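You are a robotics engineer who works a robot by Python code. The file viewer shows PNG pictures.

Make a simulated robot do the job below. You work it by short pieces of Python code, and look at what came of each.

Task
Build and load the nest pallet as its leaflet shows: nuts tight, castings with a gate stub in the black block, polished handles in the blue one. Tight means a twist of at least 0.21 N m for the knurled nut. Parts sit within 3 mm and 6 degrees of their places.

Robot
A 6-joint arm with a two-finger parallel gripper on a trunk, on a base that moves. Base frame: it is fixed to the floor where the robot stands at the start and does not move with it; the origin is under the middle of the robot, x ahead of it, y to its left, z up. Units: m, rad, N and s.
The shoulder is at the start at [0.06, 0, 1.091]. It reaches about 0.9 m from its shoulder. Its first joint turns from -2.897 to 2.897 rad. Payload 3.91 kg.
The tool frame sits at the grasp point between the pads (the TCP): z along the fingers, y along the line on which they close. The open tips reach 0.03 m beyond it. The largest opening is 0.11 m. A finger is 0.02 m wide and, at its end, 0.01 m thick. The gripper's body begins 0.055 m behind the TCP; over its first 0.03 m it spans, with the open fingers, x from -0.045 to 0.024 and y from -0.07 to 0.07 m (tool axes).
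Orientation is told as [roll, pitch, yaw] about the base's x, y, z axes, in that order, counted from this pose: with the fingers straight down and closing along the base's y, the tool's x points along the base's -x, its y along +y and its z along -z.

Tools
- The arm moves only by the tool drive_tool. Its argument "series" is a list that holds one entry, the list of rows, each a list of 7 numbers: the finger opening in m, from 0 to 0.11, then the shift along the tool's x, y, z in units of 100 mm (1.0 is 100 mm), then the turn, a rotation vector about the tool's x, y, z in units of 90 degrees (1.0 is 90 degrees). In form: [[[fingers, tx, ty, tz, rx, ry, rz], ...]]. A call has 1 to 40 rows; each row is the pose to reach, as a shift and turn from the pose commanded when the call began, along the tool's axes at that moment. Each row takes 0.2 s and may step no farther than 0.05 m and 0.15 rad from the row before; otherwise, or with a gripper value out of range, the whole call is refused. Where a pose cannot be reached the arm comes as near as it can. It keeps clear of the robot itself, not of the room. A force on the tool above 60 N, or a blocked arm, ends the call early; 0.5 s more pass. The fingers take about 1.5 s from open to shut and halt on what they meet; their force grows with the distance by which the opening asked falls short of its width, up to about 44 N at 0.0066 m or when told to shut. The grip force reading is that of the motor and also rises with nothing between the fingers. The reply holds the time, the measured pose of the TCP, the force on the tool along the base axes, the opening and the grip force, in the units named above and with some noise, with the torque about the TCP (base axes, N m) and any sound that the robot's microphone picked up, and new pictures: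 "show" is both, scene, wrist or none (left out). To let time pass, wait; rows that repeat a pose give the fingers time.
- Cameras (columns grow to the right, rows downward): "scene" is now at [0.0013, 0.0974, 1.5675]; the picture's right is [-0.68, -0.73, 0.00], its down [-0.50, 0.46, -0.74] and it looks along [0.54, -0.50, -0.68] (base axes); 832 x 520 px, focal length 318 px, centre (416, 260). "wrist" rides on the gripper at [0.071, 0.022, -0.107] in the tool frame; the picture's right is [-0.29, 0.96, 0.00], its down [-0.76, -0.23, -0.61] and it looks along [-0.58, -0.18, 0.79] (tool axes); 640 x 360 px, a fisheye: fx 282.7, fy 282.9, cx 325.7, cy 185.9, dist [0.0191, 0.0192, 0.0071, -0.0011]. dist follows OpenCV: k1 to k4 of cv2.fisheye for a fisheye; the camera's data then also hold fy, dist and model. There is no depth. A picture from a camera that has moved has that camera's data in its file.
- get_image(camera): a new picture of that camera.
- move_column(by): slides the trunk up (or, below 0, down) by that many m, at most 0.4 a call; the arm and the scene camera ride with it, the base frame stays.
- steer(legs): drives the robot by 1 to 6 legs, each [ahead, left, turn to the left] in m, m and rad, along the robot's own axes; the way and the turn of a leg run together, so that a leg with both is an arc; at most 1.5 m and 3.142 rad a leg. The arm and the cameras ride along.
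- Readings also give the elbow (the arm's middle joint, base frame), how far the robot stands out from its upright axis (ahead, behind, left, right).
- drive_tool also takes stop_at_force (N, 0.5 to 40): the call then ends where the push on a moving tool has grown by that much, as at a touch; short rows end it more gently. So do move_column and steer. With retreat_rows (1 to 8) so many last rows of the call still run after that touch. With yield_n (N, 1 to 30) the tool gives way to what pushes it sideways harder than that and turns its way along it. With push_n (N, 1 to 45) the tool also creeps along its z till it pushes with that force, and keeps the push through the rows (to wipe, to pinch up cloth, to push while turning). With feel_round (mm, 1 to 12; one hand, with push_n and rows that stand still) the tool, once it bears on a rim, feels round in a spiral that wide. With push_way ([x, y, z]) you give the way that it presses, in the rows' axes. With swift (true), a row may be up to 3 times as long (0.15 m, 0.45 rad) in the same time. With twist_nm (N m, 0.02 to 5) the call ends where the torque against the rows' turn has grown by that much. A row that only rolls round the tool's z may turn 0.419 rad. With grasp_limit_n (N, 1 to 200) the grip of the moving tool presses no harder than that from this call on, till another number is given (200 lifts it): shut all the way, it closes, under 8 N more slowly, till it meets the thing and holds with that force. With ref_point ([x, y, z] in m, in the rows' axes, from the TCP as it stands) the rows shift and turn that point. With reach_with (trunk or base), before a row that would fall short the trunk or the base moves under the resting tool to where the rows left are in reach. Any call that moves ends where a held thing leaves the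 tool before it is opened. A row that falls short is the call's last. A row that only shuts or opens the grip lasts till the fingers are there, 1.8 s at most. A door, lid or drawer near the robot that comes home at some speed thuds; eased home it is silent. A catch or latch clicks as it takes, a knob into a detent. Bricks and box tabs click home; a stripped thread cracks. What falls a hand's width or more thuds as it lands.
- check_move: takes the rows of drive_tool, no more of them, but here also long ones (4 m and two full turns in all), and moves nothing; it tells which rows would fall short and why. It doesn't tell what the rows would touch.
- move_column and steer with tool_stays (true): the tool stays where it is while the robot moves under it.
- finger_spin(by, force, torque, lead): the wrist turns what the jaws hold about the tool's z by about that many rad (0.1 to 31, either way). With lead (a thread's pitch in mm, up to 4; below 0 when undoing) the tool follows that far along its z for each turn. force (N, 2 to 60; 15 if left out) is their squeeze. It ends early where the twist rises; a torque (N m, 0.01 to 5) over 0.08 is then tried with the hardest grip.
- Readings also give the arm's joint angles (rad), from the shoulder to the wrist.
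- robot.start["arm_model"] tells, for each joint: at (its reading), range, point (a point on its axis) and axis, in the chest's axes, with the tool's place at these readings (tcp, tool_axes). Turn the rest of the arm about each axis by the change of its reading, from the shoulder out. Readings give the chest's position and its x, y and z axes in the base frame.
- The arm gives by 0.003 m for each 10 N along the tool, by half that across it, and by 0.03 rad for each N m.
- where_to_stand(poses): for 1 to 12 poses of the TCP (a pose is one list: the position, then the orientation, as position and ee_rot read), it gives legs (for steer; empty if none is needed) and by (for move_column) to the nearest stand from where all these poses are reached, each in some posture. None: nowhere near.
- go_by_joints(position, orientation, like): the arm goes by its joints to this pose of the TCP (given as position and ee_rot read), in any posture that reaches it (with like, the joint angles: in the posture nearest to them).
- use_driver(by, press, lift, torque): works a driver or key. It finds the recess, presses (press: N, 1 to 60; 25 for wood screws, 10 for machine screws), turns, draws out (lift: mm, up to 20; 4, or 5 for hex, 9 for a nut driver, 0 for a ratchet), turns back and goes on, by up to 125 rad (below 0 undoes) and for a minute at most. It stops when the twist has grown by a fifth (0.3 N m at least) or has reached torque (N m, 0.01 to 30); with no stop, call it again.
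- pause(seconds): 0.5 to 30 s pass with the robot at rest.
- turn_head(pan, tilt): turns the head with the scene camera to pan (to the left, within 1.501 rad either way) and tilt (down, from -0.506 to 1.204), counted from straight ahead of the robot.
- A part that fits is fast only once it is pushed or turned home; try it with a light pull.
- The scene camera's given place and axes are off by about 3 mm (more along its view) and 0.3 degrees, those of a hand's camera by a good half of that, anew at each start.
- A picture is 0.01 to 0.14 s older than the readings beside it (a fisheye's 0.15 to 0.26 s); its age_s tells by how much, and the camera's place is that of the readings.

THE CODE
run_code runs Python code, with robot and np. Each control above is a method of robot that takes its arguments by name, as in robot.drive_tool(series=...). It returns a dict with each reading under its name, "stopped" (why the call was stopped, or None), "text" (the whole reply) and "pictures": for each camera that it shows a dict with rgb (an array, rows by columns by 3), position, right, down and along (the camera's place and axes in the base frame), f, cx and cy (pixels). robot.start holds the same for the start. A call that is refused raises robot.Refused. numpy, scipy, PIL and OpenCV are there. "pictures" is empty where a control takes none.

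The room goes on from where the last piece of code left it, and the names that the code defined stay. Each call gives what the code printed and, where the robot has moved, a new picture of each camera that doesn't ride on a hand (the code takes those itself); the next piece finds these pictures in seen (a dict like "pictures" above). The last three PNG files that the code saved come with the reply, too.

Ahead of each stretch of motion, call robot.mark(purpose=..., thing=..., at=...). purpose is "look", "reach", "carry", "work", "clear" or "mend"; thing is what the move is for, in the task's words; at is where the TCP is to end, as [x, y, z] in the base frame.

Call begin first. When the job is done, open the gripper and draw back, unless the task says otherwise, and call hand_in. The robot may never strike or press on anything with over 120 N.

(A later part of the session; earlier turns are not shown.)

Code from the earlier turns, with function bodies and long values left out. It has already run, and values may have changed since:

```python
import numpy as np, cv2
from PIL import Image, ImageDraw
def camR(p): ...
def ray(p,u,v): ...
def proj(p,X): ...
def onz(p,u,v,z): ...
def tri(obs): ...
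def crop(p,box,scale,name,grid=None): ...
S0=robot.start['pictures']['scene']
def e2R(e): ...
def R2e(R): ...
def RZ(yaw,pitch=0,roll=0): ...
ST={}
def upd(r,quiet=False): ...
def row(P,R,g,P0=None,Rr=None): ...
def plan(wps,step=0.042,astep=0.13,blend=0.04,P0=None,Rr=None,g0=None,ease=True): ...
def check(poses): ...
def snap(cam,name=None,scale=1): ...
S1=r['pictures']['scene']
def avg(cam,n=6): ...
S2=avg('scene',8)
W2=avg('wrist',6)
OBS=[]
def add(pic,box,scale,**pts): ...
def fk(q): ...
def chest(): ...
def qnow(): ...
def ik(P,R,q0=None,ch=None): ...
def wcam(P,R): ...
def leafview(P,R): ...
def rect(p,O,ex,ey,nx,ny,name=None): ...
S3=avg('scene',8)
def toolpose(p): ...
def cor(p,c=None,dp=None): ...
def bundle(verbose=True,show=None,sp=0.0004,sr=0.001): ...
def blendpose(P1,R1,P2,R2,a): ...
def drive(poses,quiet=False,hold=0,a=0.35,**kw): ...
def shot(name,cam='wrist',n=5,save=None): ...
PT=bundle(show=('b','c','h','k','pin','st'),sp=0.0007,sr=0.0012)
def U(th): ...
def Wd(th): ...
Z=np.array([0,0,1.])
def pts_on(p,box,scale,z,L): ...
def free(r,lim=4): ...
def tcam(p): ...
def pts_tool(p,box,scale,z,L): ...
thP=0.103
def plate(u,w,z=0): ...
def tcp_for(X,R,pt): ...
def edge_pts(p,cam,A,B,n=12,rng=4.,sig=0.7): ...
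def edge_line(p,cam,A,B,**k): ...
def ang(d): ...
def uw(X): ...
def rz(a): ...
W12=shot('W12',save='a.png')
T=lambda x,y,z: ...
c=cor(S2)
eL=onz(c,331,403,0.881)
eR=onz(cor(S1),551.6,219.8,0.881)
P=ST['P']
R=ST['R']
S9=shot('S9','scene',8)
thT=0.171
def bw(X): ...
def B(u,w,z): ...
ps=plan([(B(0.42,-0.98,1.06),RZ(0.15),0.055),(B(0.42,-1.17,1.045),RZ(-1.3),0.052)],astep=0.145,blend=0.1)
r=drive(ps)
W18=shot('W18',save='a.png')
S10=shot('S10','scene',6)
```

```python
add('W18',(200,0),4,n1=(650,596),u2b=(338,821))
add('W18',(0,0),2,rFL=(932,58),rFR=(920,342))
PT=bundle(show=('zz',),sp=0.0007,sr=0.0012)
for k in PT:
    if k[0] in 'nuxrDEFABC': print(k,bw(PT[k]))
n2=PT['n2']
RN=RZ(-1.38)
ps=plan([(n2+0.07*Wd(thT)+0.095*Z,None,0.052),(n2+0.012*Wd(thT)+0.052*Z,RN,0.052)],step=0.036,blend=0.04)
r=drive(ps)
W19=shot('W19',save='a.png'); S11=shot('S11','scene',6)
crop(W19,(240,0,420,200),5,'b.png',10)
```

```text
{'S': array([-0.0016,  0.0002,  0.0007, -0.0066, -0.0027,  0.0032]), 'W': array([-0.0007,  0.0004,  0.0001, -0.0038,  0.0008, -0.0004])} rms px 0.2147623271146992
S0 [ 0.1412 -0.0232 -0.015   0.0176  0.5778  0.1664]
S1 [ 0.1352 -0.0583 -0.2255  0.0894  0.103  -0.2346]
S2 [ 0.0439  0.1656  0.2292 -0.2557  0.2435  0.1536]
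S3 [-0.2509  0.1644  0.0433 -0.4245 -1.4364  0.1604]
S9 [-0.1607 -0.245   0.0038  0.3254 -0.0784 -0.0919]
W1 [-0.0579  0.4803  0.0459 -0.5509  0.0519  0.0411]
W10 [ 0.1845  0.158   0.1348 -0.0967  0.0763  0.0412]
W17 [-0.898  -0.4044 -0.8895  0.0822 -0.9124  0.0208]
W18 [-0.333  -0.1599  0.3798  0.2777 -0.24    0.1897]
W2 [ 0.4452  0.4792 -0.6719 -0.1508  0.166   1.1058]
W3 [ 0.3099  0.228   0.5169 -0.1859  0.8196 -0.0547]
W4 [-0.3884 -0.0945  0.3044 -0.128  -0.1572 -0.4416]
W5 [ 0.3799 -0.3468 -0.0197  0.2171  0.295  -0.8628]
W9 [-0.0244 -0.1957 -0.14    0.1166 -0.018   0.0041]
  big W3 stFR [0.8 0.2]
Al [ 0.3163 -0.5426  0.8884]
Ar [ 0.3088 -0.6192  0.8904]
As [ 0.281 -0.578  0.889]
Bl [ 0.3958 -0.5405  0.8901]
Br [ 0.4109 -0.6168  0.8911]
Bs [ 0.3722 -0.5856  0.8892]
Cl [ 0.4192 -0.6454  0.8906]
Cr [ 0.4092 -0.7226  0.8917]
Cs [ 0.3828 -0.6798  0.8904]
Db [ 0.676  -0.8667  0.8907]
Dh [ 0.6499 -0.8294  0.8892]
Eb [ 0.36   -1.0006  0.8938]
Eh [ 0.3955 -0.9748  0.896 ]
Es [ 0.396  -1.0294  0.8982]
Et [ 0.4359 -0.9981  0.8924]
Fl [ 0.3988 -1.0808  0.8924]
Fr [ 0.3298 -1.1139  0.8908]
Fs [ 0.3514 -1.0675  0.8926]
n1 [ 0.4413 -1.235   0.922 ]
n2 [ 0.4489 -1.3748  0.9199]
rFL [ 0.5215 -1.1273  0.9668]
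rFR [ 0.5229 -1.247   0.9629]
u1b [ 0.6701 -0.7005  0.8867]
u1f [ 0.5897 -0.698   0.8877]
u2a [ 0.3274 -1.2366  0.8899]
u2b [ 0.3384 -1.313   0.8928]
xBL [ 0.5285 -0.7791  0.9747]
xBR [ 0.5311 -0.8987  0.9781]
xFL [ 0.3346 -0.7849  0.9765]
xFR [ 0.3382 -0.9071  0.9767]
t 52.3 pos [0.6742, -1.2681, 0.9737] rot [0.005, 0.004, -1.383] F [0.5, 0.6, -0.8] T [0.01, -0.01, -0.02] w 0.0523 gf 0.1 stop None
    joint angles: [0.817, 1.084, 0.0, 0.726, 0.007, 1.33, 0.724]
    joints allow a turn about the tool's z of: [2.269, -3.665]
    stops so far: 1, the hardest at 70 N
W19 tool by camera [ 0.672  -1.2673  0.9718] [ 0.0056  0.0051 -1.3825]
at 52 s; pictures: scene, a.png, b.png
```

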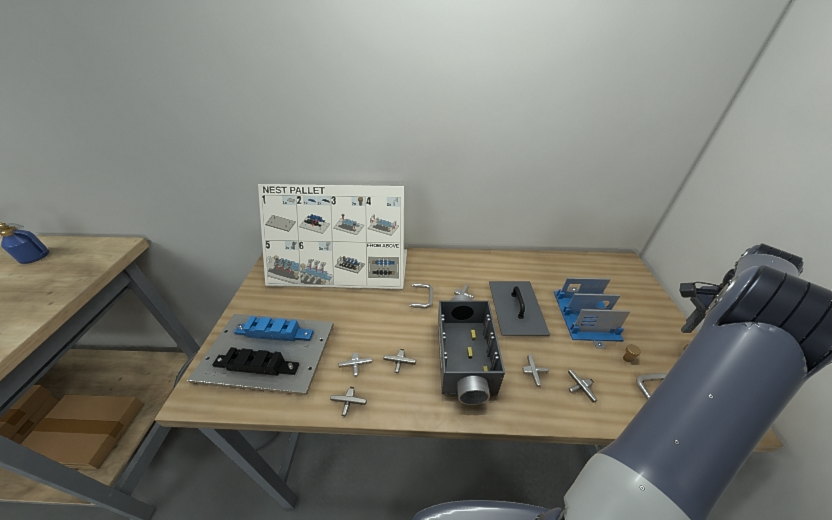

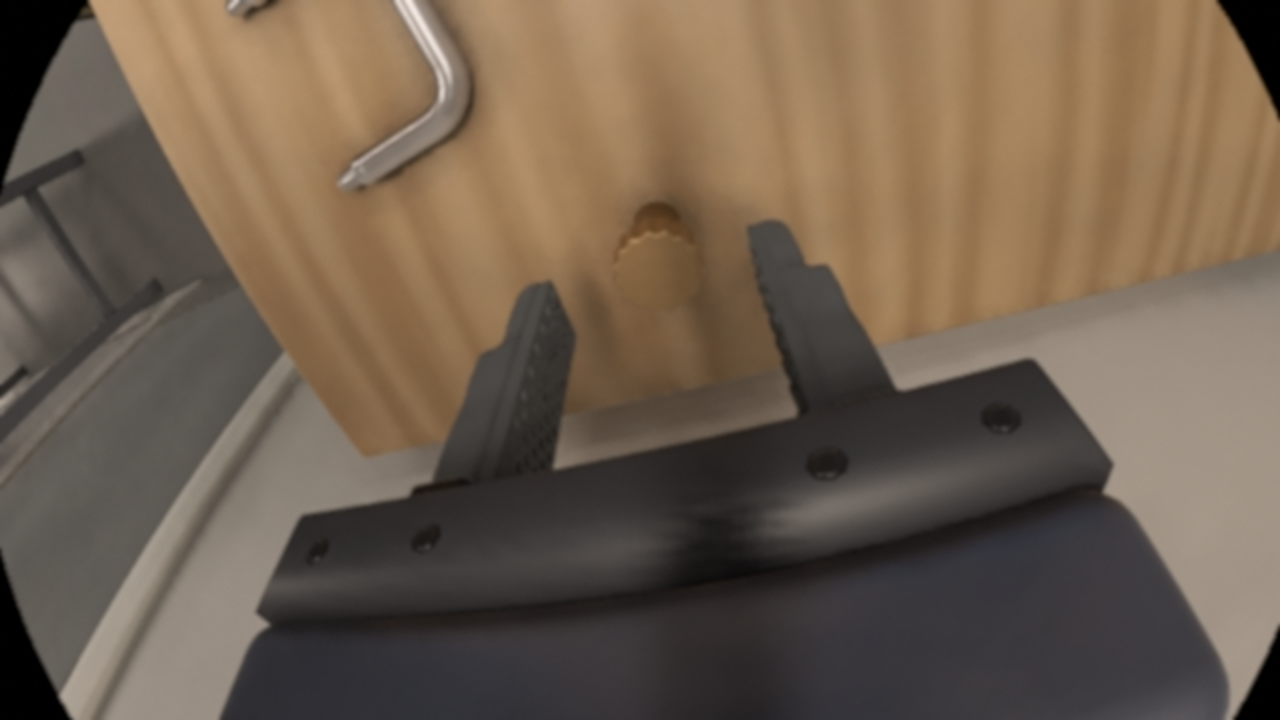

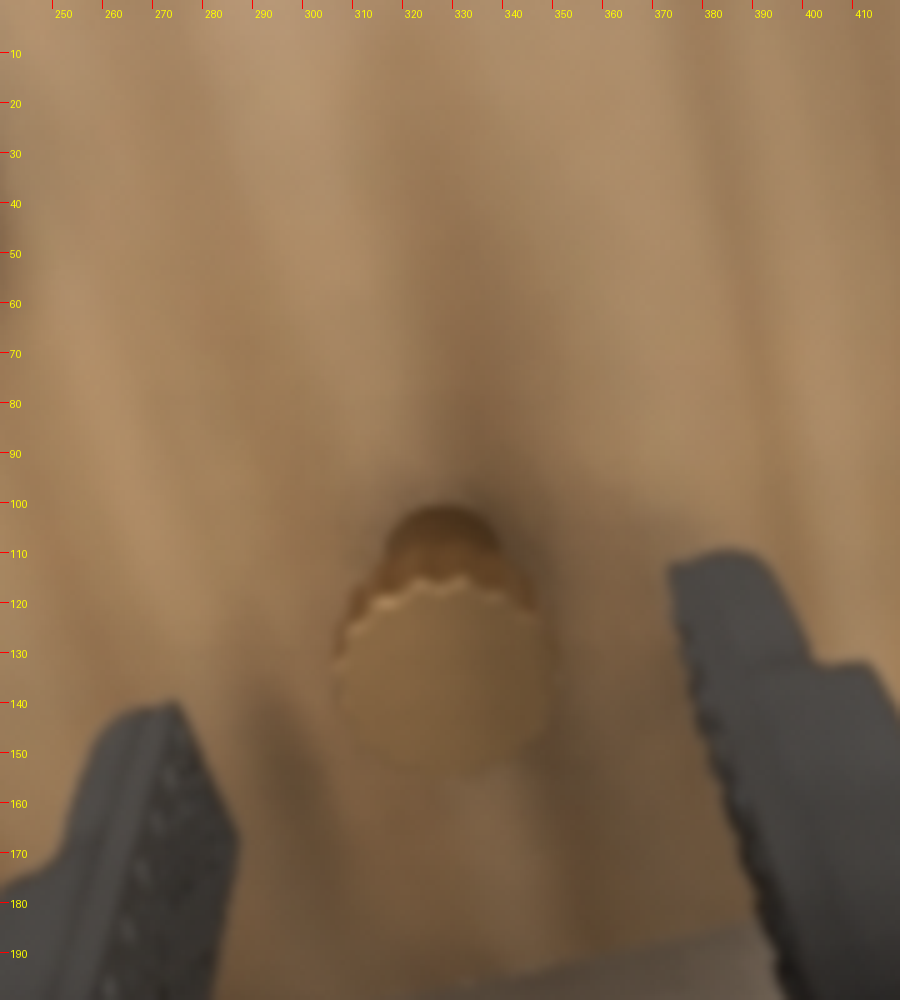

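```python
def circ(X):
    A=np.c_[2*X[:,:2],np.ones(len(X))]; s=np.linalg.lstsq(A,(X[:,:2]**2).sum(1),rcond=None)[0]; return s[:2],np.sqrt(s[2]+s[0]**2+s[1]**2)
top=[(334,670),(347,627),(385,597),(425,581),(463,579),(500,596),(535,615),(557,660),(555,710),(520,755),(450,779),(380,760),(342,718)]
foot=[(386,552),(396,527),(415,512),(443,505),(472,512),(492,528),(500,548)]
for z in (0.917,0.920,0.923): print(z,circ(pts_on(W19,(240,0),5,z,top)))
for z in (0.880,0.882): print('foot',z,circ(pts_on(W19,(240,0),5,z,foot)))
add('W19',(240,0),5,n2=(446,678)); add('W19',(0,0),2,u2b=(342,185),u2a=(231,9),tc=(366,457))
crop(S11,(600,320,680,400),12,'a.png',5)
crop(W19,(100,0,250,110),8,'b.png',10)
def circle3(C,r,n=40,ax=(np.array([1.,0,0]),np.array([0,1.,0]))):
    t=np.linspace(0,2*np.pi,n)[:,None]; return np.asarray(C)+r*(np.cos(t)*ax[0]+np.sin(t)*ax[1])
```

```text
0.917 (array([ 0.6732, -1.278 ]), np.float64(0.01451303717434327))
0.92 (array([ 0.6733, -1.2765]), np.float64(0.014244735497106783))
0.923 (array([ 0.6735, -1.275 ]), np.float64(0.013976433819925017))
foot 0.88 (array([ 0.6735, -1.276 ]), np.float64(0.008714542700013378))
foot 0.882 (array([ 0.6736, -1.2751]), np.float64(0.00862708096893805))
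at 52 s; pictures: a.png, b.png
```

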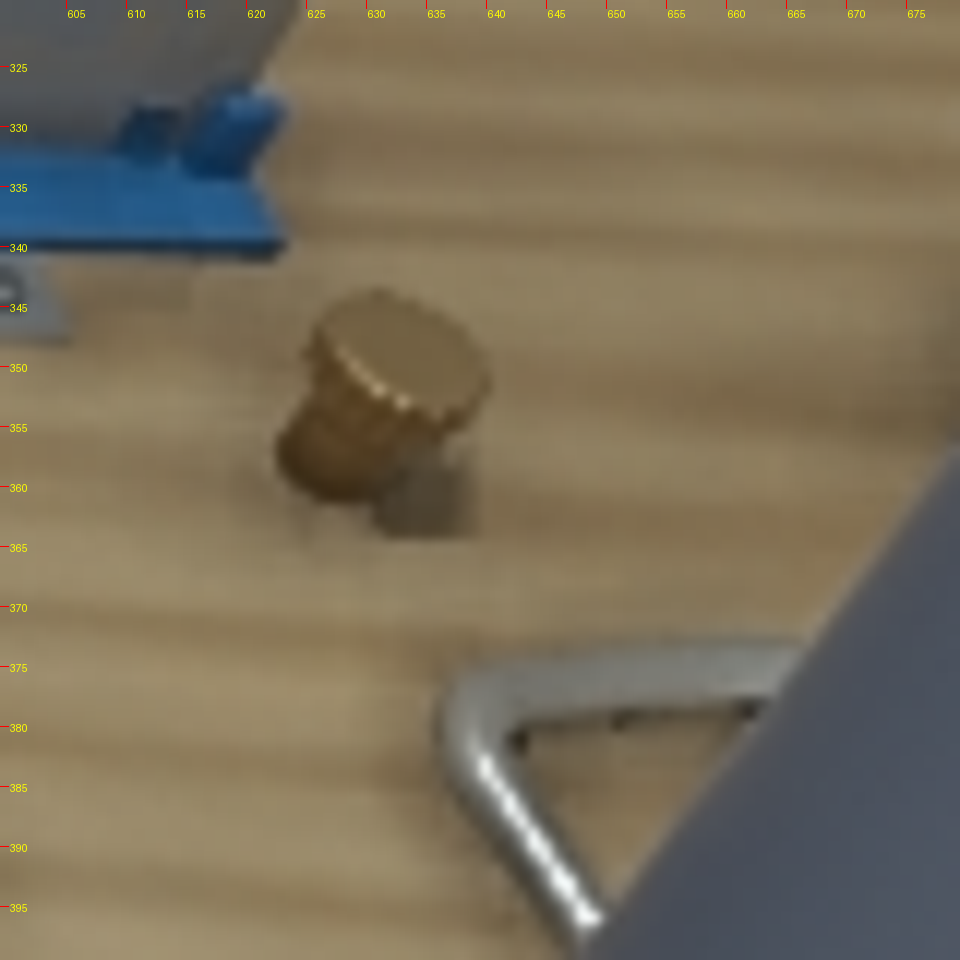

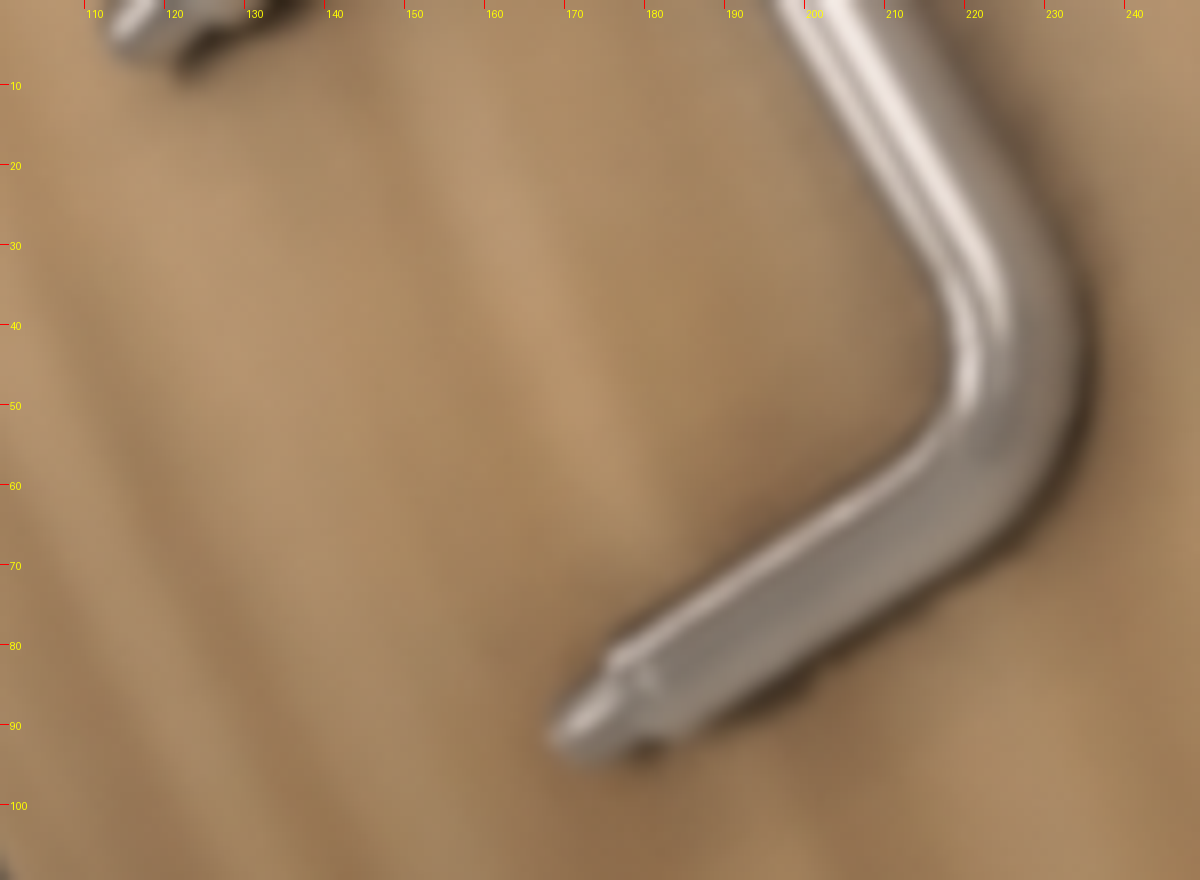

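```python
for z in (0.029,0.030): print(z,pts_tool(W19,(240,0),5,z,[(178,702),(238,838),(668,566)]))
print(pts_tool(W12,(230,0),4,0.03,[(150,571),(199,681),(613,445)]))
print(pts_tool(W2,(140,80),5.5,0.03,[(497,410),(571,550)]))
a=crop(W2,(190,130,260,230),7,'a.png',10); b=crop(W2,(415,85,485,185),7,'a.png',10)
M=Image.new('RGB',(980,700)); M.paste(a,(0,0)); M.paste(b,(490,0)); M.save('a.png')
crop(S10,(590,250,700,360),9,'b.png',10)
```

```text
0.029 [[ 0.0085 -0.0263  0.029 ]
 [-0.0104 -0.0265  0.029 ]
 [ 0.0087  0.0285  0.029 ]]
0.03 [[ 0.008  -0.0267  0.03  ]
 [-0.011  -0.0268  0.03  ]
 [ 0.0083  0.0286  0.03  ]]
[[ 0.0081 -0.0316  0.03  ]
 [-0.0113 -0.032   0.03  ]
 [ 0.008   0.0338  0.03  ]]
[[ 0.0079 -0.056   0.03  ]
 [-0.0113 -0.0565  0.03  ]]
at 52 s; pictures: a.png, b.png
```

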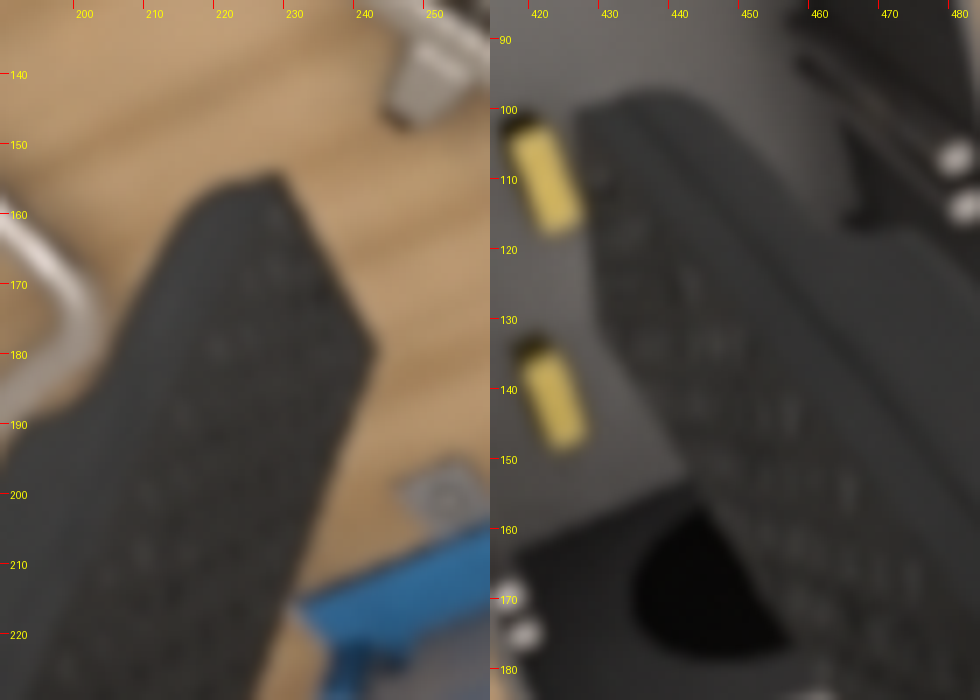

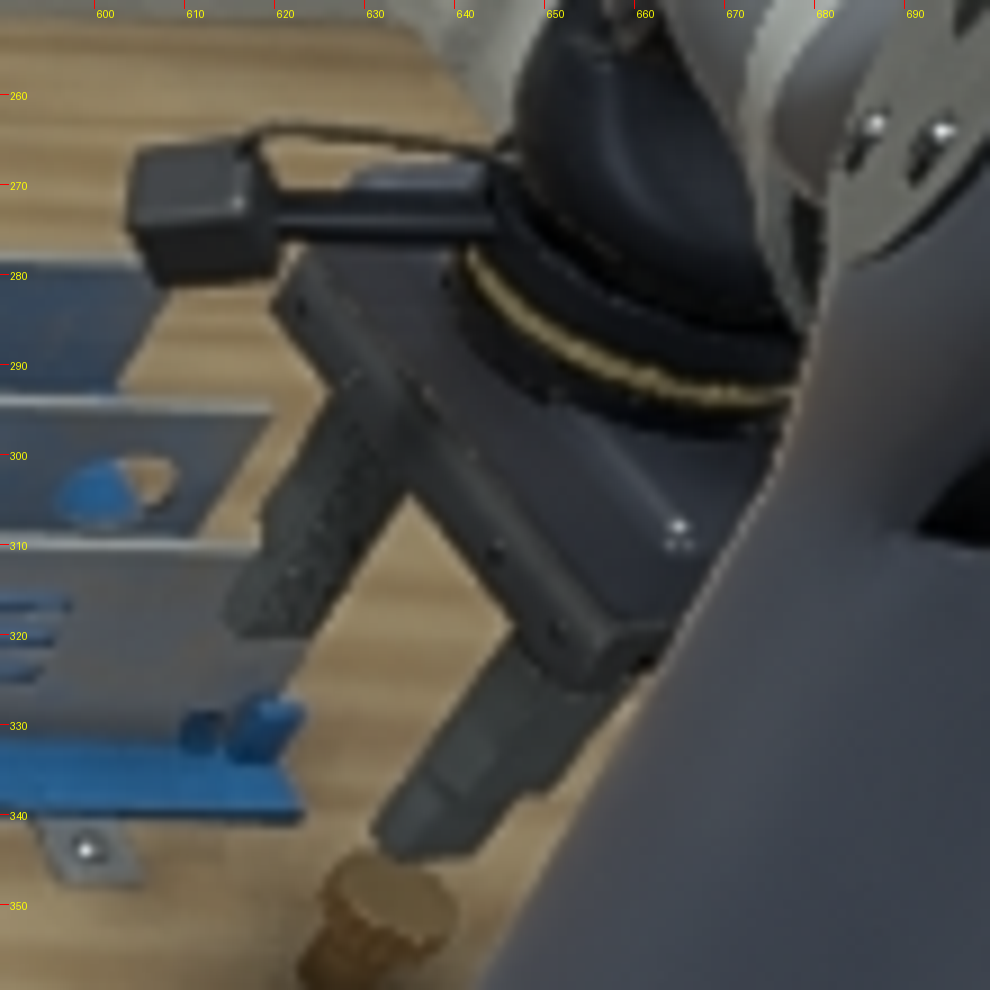

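```python
def rel_target(p,X,R,yoff=0.0014):
    """commanded TCP that brings the TCP to the point X measured in wrist picture p (taken at the present pose)"""
    Pc,Rc=toolpose(p); return ST['P']+(np.asarray(X)-Pc)-yoff*R[:,1]
gN=rel_target(W19,[0.6734,-1.2758,0.940],RN); print(gN,ST['P'])
robot.mark(purpose='reach',thing='knurled nut',at=list(map(float,gN)))
ps=plan([(gN+0.017*Z,RN,0.046),(gN,RN,0.044)],step=0.008,blend=0.005,ease=False)
r=drive(ps,stop_at_force=6)
W20a=shot('W20a',n=3,save='a.png'); crop(W20a,(260,70,420,230),6,'b.png',10)
```

```text
[ 0.6743 -1.2759  0.9408] [ 0.6742 -1.2671  0.9726]
t 54.0 pos [0.6758, -1.2759, 0.9389] rot [0.002, 0.0, -1.382] F [0.5, 0.0, 0.2] T [-0.02, 0.01, 0.0] w 0.044 gf 0.0 stop None
    joint angles: [0.822, 1.145, 0.0, 0.709, 0.0, 1.285, 0.721]
    joints allow a turn about the tool's z of: [2.269, -3.665]
    stops so far: 1, the hardest at 70 N
W20a tool by camera [ 0.6738 -1.2745  0.939 ] [ 0.0008  0.0015 -1.3814]
at 54 s; pictures: scene, a.png, b.png
```

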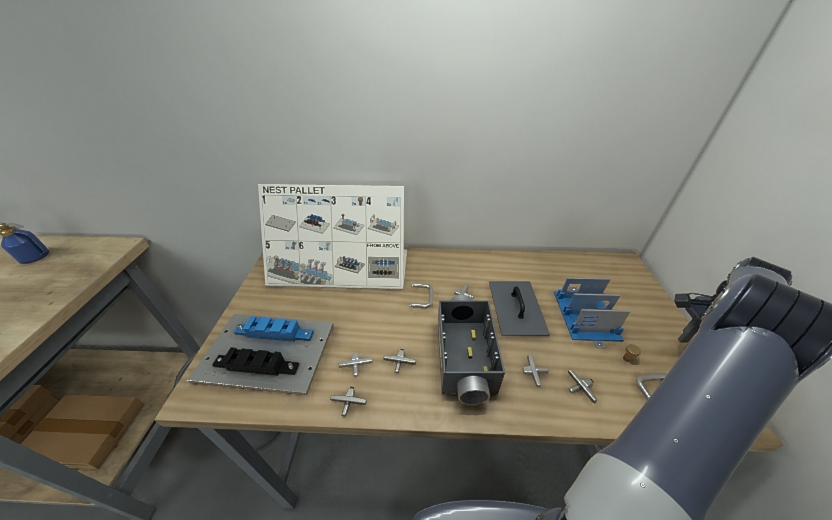

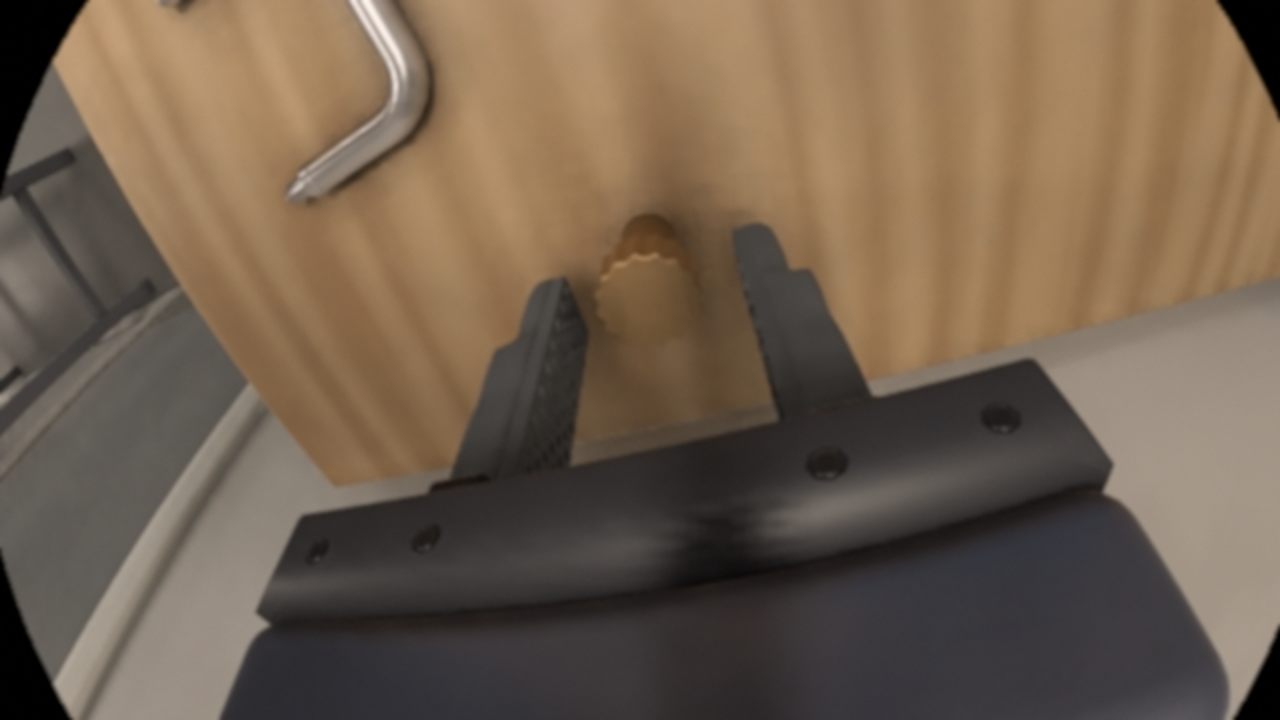

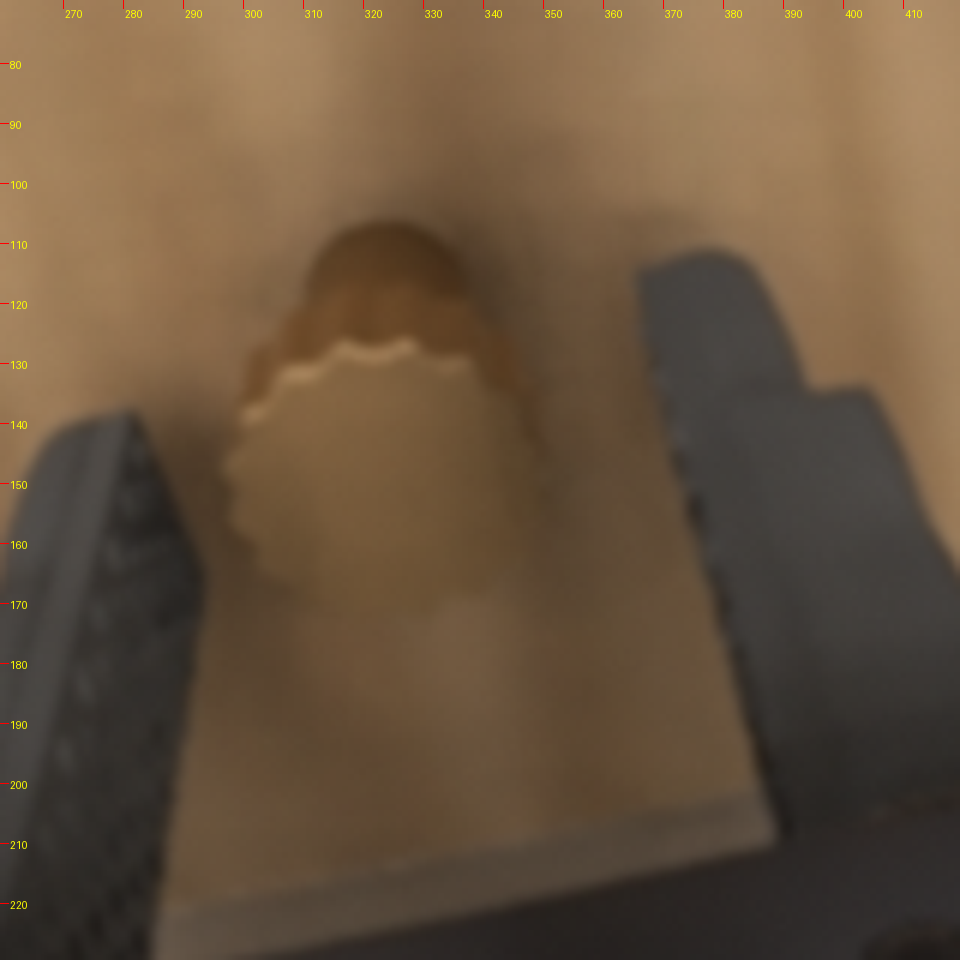

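```python
top=[(224,468),(243,412),(290,368),(342,344),(407,341),(468,360),(520,405),(545,470),(535,540),(487,595),(410,616),(330,610),(268,578),(230,522)]
foot=[(303,292),(315,262),(345,232),(385,220),(425,230),(452,258),(468,295)]
for z in (0.016,0.018,0.020): print(z,circ(pts_tool(W20a,(260,70),6,z,top)),circ(pts_tool(W20a,(260,70),6,z+0.04,foot)))
print(tri([(cor(W19),240+446/5-.5,678/5-.5),(cor(W20a),260+385/6-.5,70+481/6-.5)]))
```

```text
0.016 (array([ 0.0012, -0.0005]), np.float64(0.013669614734326603)) (array([ 0.0008, -0.0009]), np.float64(0.008482090776980769))
0.018 (array([ 0.0001, -0.0009]), np.float64(0.013891876844643823)) (array([-0.    , -0.0011]), np.float64(0.008586162666820593))
0.02 (array([-0.001 , -0.0012]), np.float64(0.01411413895496103)) (array([-0.0009, -0.0014]), np.float64(0.008690234556660431))
(array([ 0.6725, -1.2813,  0.9088]), [array([-0.7, -0.2]), array([0.8, 0.3])])
at 54 s; pictures: none, as the robot has not moved
```

```python
P=ST['P']-0.0021*ST['R'][:,1]+0.0005*Z; R=ST['R']
r=drive([(P,R,0.040),(P,R,0.034),(P,R,0.0),(P,R,0.0)])
W20=shot('W20',n=4,save='a.png'); crop(W20,(260,70,420,230),6,'b.png',10)
stF=plate(-0.047,-0.088,0.024); stB=plate(0.047,0.088,0.024)
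for yaw in (-1.38,-0.5,0.1,0.8,1.67):
    print(yaw,ik(stF+0.065*Z,RZ(yaw),q0=np.array([-0.9,1,0.8,0,1.3,0])))
```

```text
t 55.2 pos [0.6736, -1.2773, 0.9397] rot [0.002, 0.0, -1.382] F [0.3, 0.1, 0.1] T [0.01, 0.0, 0.04] w 0.0272 gf 44.1 stop None
    mean force: [0.3, 0.1, -0.14]
    joint angles: [0.826, 1.141, 0.0, 0.716, 0.0, 1.283, 0.716]
    joints allow a turn about the tool's z of: [2.269, -3.665]
    stops so far: 1, the hardest at 70 N
W20 tool by camera [ 0.6718 -1.2755  0.9405] [-0.0013 -0.0005 -1.3817]
-1.38 (array([-0.935 ,  0.9528,  0.9498, -0.0013,  1.24  ,  2.4765]), np.float64(1.453624292625056e-09))
-0.5 (array([-0.935 ,  0.9527,  0.9501, -0.0013,  1.2399,  1.5966]), np.float64(2.2859501438573505e-11))
0.1 (array([-0.935 ,  0.9526,  0.9502, -0.0013,  1.2398,  0.9966]), np.float64(1.202594602255388e-10))
0.8 (array([-0.935 ,  0.9526,  0.9504, -0.0013,  1.2397,  0.2965]), np.float64(8.365172904077262e-12))
1.67 (array([-0.9349,  0.9526,  0.9503, -0.0013,  1.2397, -0.5736]), np.float64(6.023999307758766e-09))
at 55 s; pictures: scene, a.png, b.png
```

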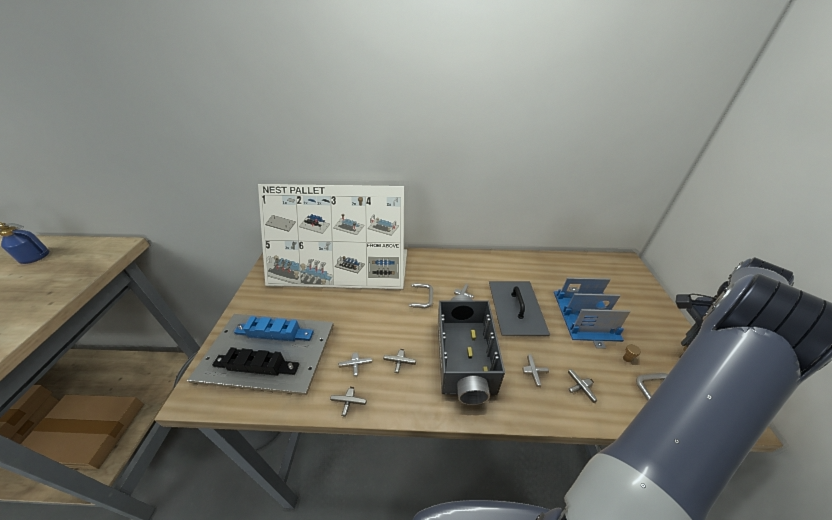

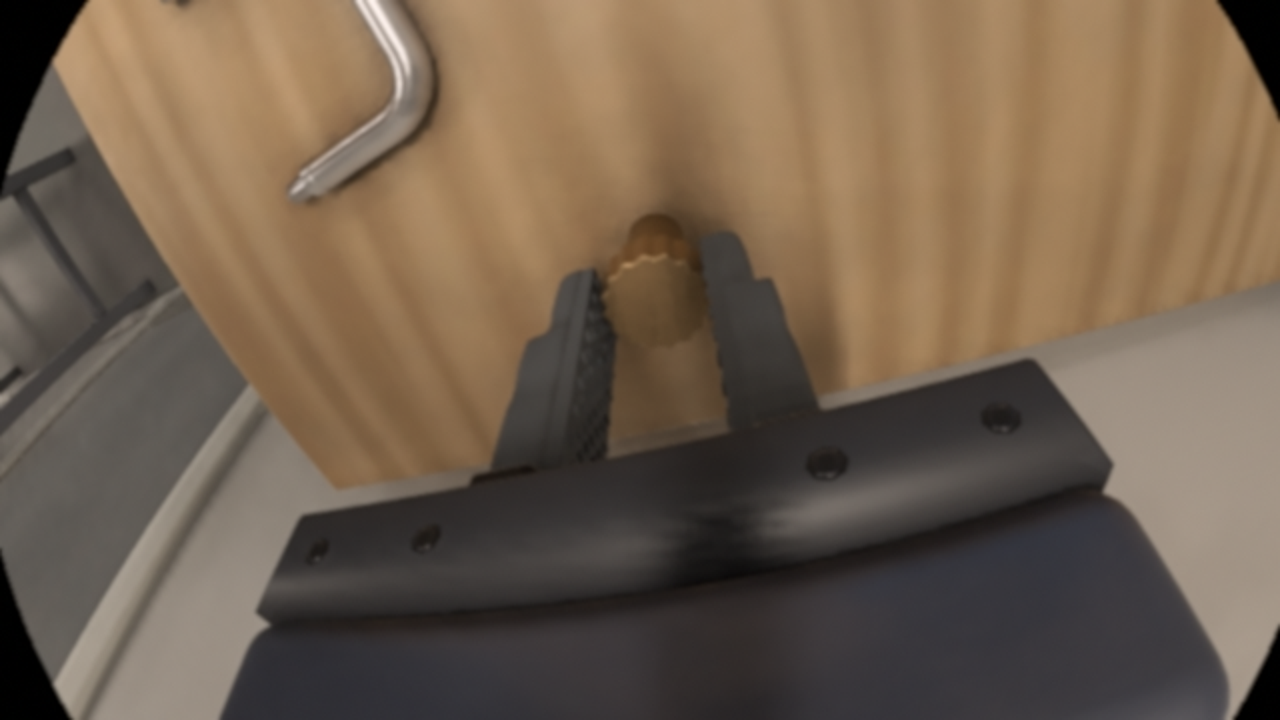

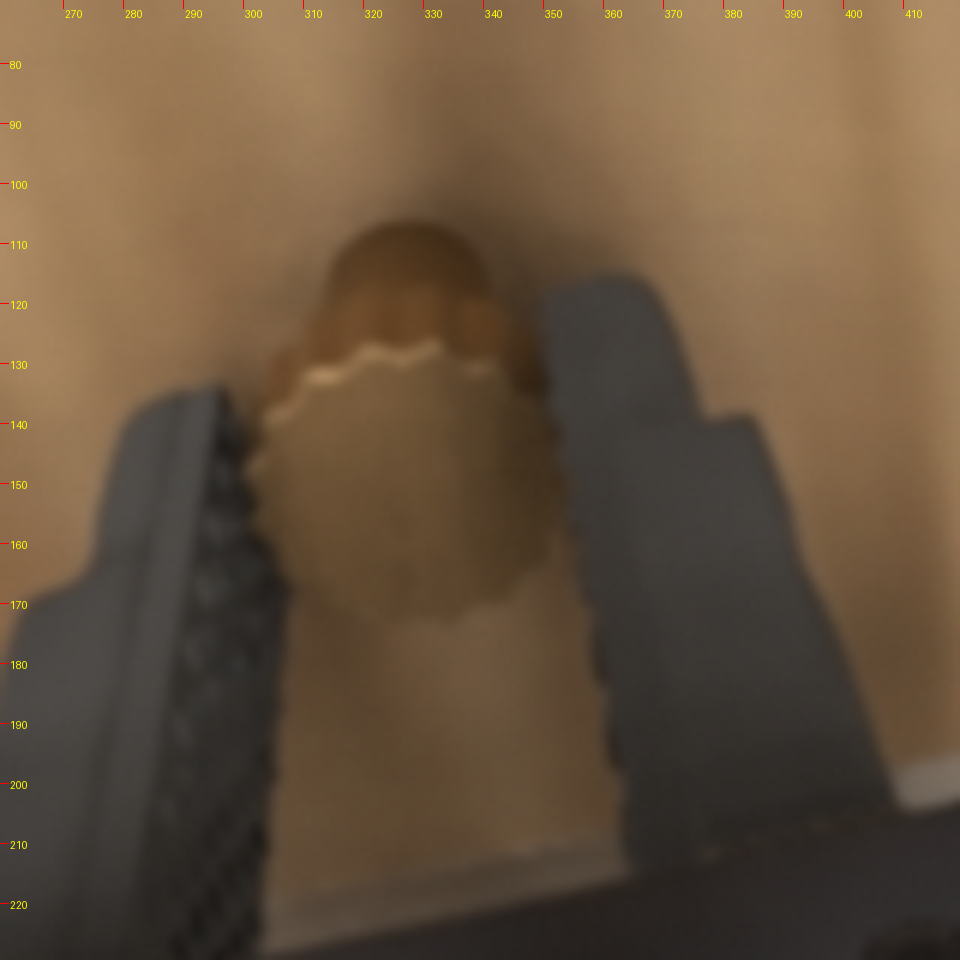

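```python
top=[(246,468),(266,414),(315,370),(370,346),(433,343),(487,364),(560,480),(548,555),(505,598),(445,623),(385,619),(318,597),(255,522)]
foot=[(326,290),(338,260),(368,231),(408,221),(448,232),(473,258),(489,292)]
print(circ(pts_tool(W20,(260,70),6,0.0185,top)),circ(pts_tool(W20,(260,70),6,0.0587,foot)))
P=ST['P']; RS=RZ(2.5)
tN=stF+0.055*Z
robot.mark(purpose='carry',thing='knurled nut',at=list(map(float,tN)))
ps=plan([(P+0.06*Z+0.005*Wd(thT),RZ(-1.38),0.0),(B(0.43,-1.22,1.06),RZ(-0.9),0.0),(B(0.40,-0.80,1.07),RZ(1.0),0.0),(stF+0.125*Z-0.04*Wd(thP),RZ(2.35),0.0),(stF+0.094*Z,RS,0.0)],step=0.045,astep=0.148,blend=0.04)
print(len(ps)); check(ps[:40])
r=drive(ps)
W21=shot('W21',save='a.png'); crop(W21,(260,40,400,180),6,'b.png',10)
```

```text
(array([-0.001 ,  0.0007]), np.float64(0.013887303225606022)) (array([-0.001,  0.001]), np.float64(0.008548757494848873))
30
would fall short: row 24, 25, 26, 27, 28, 29, 30 (row 24: joint 6 at its end (1 is at the shoulder); short by 0.015 m and 2.304 rad; another posture of the arm reaches the last pose; with reach_with the robot looks for a place from which the rows are in reach)
t 62.5 pos [0.4418, -0.3651, 1.0135] rot [-0.001, -0.001, 2.5] F [0.6, 0.3, -0.8] T [0.01, -0.02, 0.02] w 0.0272 gf 43.7 stop None
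    joint angles: [-0.935, 0.904, 0.0, 0.941, 0.002, 1.293, -1.403]
    joints allow a turn about the tool's z of: [4.363, -1.571]
    stops so far: 1, the hardest at 70 N
W21 tool by camera [ 0.4432 -0.3642  1.0123] [-0.0013  0.0013  2.4987]
at 63 s; pictures: scene, a.png, b.png
```

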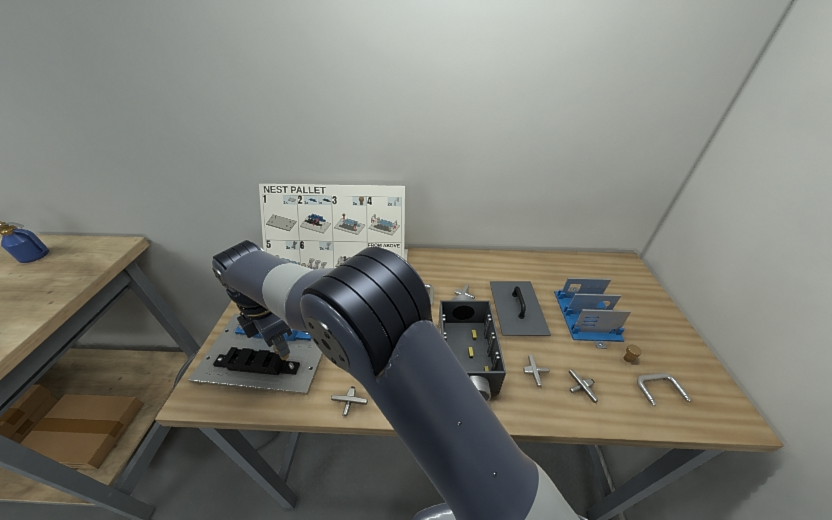

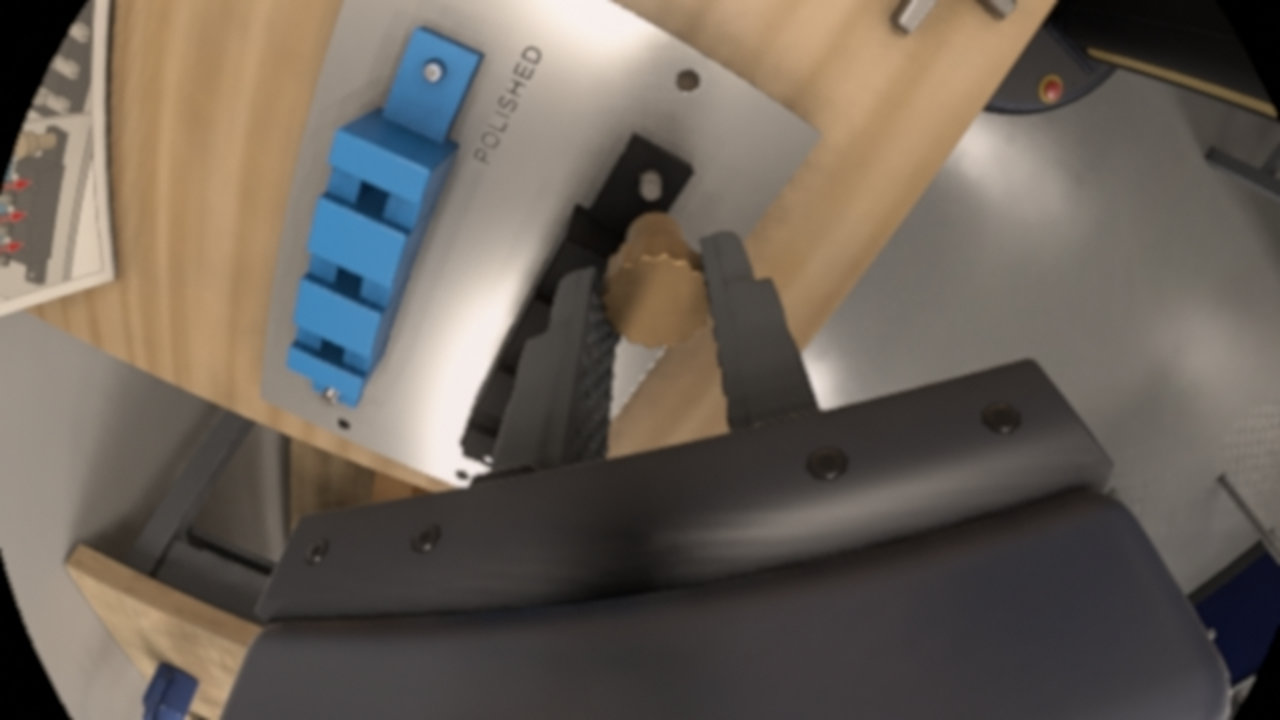

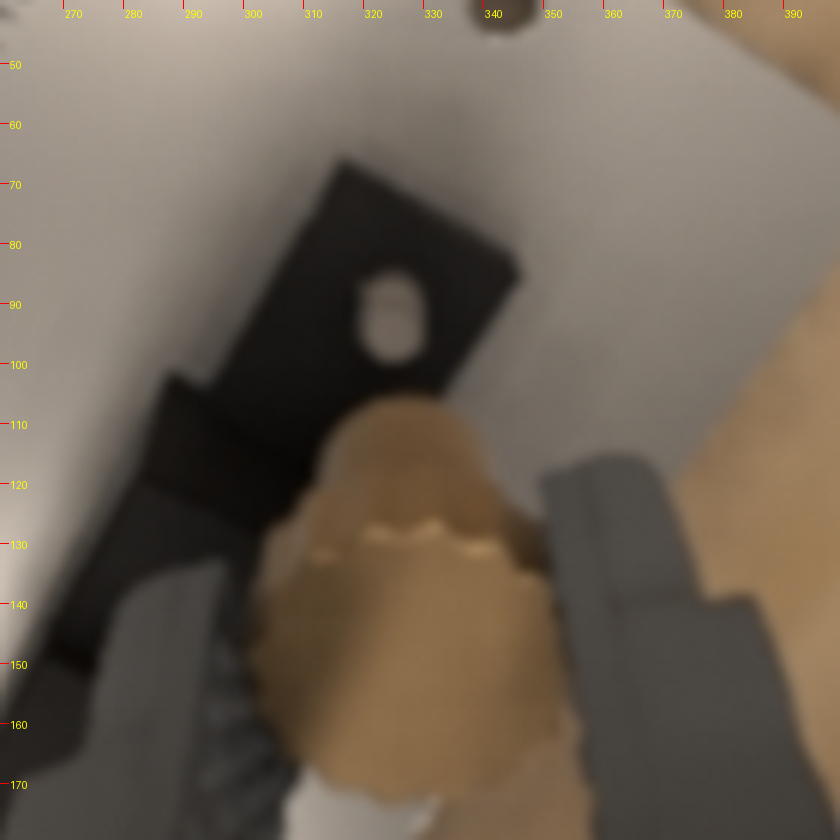

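```python
add('W21',(260,40),6,stFR=(393,332)); add('W21',(0,0),2,hFR=(687,80),pinBR=(432,72),cFR=(821,131),hBL=(344,424),cBL=(262,397),pinFL=(487,458),hFL=(462,474))
add('W16',(0,0),2,hFR=(634,56),hBR=(476,112),cBR=(372,135),stFR=(674,141),pinBR=(487,198),pinFL=(751,414))
OBS.append(('W14','stFR',291.4,13.9)); OBS.append(('W15','stFR',284.2,19.3)); add('W15',(0,0),2,hBR=(252,33),cBR=(122,92),pinBR=(270,176))
PT=bundle(show=('c','h','pin','st','n'),sp=0.0008,sr=0.0012)
for k in ('hFL','hFR','hBL','hBR','stFR','stBL','pinFL','pinBR'): print(k,uw(PT[k]))
c=tcam(W21)
for z in (0.092,0.094,0.096): print(z,onz(c,260+393/6-.5,40+332/6-.5,z),onz(c,260+392/6-.5,40+302/6-.5,z+0.0145))
Pc,Rc=toolpose(W21); print(Rc.T@(PT['stFR']-Pc))
print('nut',circ(pts_tool(W20,(260,70),6,0.0185,top)),circ(pts_tool(W20,(260,70),6,0.0587,foot)))
print(pts_tool(W19,(240,0),5,0.0275,[(178,702),(238,838),(668,566)]))
```

```text
{'S': array([-0.0024,  0.0003,  0.0007, -0.0067, -0.0025,  0.0028]), 'W': array([-0.0002,  0.0012,  0.0005, -0.0019,  0.0004, -0.0011])} rms px 0.24517141995420055
S0 [ 0.1915 -0.0006 -0.0314  0.052   0.8215  0.1663]
S1 [ 0.1564 -0.0664 -0.43    0.039   0.1321 -0.2981]
S2 [ 0.0403  0.1965  0.4538 -0.2738  0.1359  0.2095]
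S3 [-0.3205  0.2021  0.0601 -0.3836 -1.637   0.1262]
S9 [-0.2226 -0.3201  0.0039  0.322  -0.104  -0.0649]
W1 [ 0.0624  0.3855  0.1497 -0.33    0.1902  0.4031]
W10 [-0.3039  0.0807  0.019  -0.0278 -0.0839 -0.0632]
W14 [ 0.6062  0.0758  0.1196 -0.0471  0.1505  0.0967]
W15 [-0.2297 -0.6846 -0.8676  0.2825 -0.0694 -0.203 ]
W16 [ 0.1146  0.4304 -0.5001 -0.1957 -0.3151  0.4085]
W17 [-1.2006 -0.4634 -0.849   0.0223 -0.8652  0.0952]
W18 [ 0.3826 -0.3653  1.1024  0.4107  0.4168  0.1503]
W19 [-0.5123  0.2153 -0.2723  0.0194 -0.1497 -0.3851]
W2 [ 0.5843  0.2429 -0.8079  0.0179 -0.0154  1.3803]
W21 [ 0.8762  1.027   0.3847 -0.3418  0.952  -0.4346]
W3 [ 0.2042  0.2856  0.9567 -0.3083  0.4371 -0.1636]
W4 [-0.5643 -0.0957  0.6458 -0.1361 -0.2248 -0.3868]
W5 [ 0.205  -0.4954  0.4139  0.2329 -0.1293 -0.5805]
W9 [-0.5181 -0.2763 -0.2626  0.1371 -0.1471 -0.0846]
cBL [ 0.5643 -0.1234  0.8929]
cBR [ 0.5932 -0.4023  0.8948]
cFL [ 0.3702 -0.1439  0.8947]
cFR [ 0.3994 -0.4229  0.8936]
hBL [ 0.508  -0.1423  0.895 ]
hBR [ 0.5345 -0.3967  0.8944]
hFL [ 0.4289 -0.1498  0.8948]
hFR [ 0.455  -0.4049  0.8948]
n1 [ 0.6464 -1.1427  0.9207]
n2 [ 0.6734 -1.2752  0.9223]
pinBR [ 0.5373 -0.3562  0.9079]
pinFL [ 0.4257 -0.1903  0.9079]
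stBL [ 0.5185 -0.1807  0.9174]
stFR [ 0.4432 -0.3658  0.916 ]
  big W1 kL [0.4 0.8]
  big W3 stFR [0.8 0.6]
  big W1 stFR [ 0.9 -0.1]
  big W21 pinFL [ 1.1 -0.4]
  big W16 cBR [-0.9 -0. ]
hFL [-0.0394  0.1286  0.8948]
hFR [-0.0398 -0.1278  0.8948]
hBL [0.04  0.128 0.895]
hBR [ 0.0402 -0.1278  0.8944]
stFR [-0.0474 -0.0877  0.916 ]
stBL [0.0465 0.0887 0.9174]
pinFL [-0.0469  0.0887  0.9079]
pinBR [ 0.0471 -0.0879  0.9079]
0.092 [0.0034 0.0012 0.092 ] [0.0026 0.0007 0.1065]
0.094 [0.0027 0.0009 0.094 ] [0.002  0.0005 0.1085]
0.096 [0.002  0.0007 0.096 ] [0.0013 0.0004 0.1105]
[0.0009 0.0014 0.0963]
nut (array([-0.0017,  0.0011]), np.float64(0.013878198941454652)) (array([-0.0016,  0.0013]), np.float64(0.008549641681754216))
[[ 0.0084 -0.0255  0.0275]
 [-0.0102 -0.0256  0.0275]
 [ 0.0087  0.0288  0.0275]]
at 63 s; pictures: none, as the robot has not moved
```

```python
R=ST['R']; P=ST['P']+R@np.array([0.0036,-0.0005,0])
ps=[(P-0.008*Z,R,0.0),(P-0.020*Z,R,0.0),(P-0.028*Z,R,0.0)]
r=drive(ps,quiet=True)
W22a=shot('W22a',n=3); a=crop(W22a,(280,60,380,150),7,'b.png',10)
c=tcam(W22a); print(ST['mP'])
d=ImageDraw.Draw(a)
Pc,Rc=toolpose(W22a); zs=ST['mP'][2]-0.917
for z,rad in ((zs,0.004),(zs+0.0135,0.0047),(0.0587,0.00855)):
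    uv=proj(c,circle3([-0.0016,0.0013,z],rad)); d.line([tuple((q-[280,60]+.5)*7) for q in uv],fill=(0,255,0))
a.save('b.png')
```

```text
W22a tool by camera [ 0.4434 -0.3673  0.9839] [-0.0016 -0.0011  2.4986]
[ 0.4443 -0.3698  0.9846]
at 64 s; pictures: scene, b.png
```

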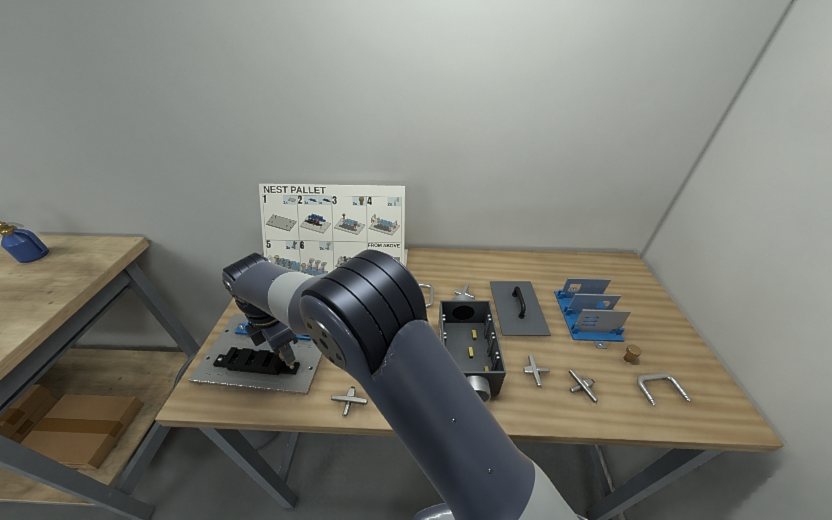

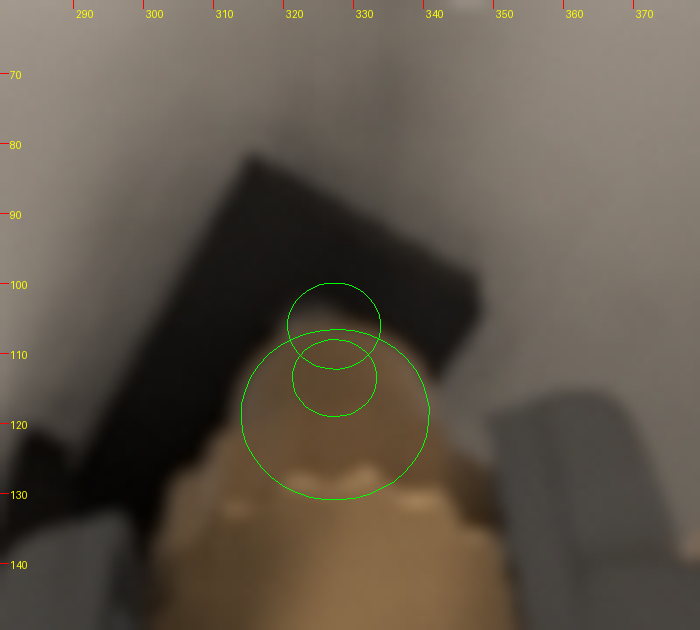

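```python
z1=1.0127-0.9035; z2=0.9842-0.9035
A=pts_tool(W21,(260,40),6,z1,[(343,155),(523,272)]); Bq=pts_tool(W22a,(280,60),7,z2,[(252,150),(486,312)])
print(A,Bq,Bq-A)
print('stud now',np.array([0.0021,0.0007])+(Bq-A)[:,:2].mean(0))
print(pts_tool(W22a,(280,60),7,z2,[(318,298)]))
```

```text
[[0.0227 0.0004 0.1092]
 [0.0009 0.0181 0.1092]] [[ 0.0187 -0.0009  0.0807]
 [-0.0042  0.0164  0.0807]] [[-0.004  -0.0012 -0.0285]
 [-0.0051 -0.0017 -0.0285]]
stud now [-0.0025 -0.0008]
[[0.002  0.0007 0.0807]]
at 64 s; pictures: none, as the robot has not moved
```

```python
R=ST['R']; P=ST['P']+R@np.array([-0.0008,-0.0019,0])
ps=[(P-0.002*Z,R,0.0)]+[(P-(0.002+0.003*i)*Z,R,0.0) for i in range(1,7)]
r=drive(ps,stop_at_force=4)
W22=shot('W22',n=3); a=crop(W22,(280,60,380,150),7,'b.png',10)
S12=shot('S12','scene',6); crop(S12,(255,330,325,385),14,'c.png',5)
```

```text
t 65.5 pos [0.4449, -0.3651, 0.9698] rot [-0.001, -0.001, 2.5] F [1.3, 1.0, 0.6] T [-0.01, 0.0, -0.04] w 0.0272 gf 43.9 stop stopped in row 7: the force on the tool changed by as much as was asked; the commanded pose now lies on the row's line, as far along as the tool got
    joint angles: [-0.93, 0.96, 0.0, 0.979, 0.002, 1.201, -1.41]
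    joints allow a turn about the tool's z of: [4.363, -1.571]
    stops so far: 1, the hardest at 70 N
    stopped in row 7: the force on the tool changed by as much as was asked; the commanded pose now lies on the row's line, as far along as the tool got
W22 tool by camera [ 0.4457 -0.3662  0.969 ] [0.0008 0.001  2.5002]
at 66 s; pictures: scene, b.png, c.png
```

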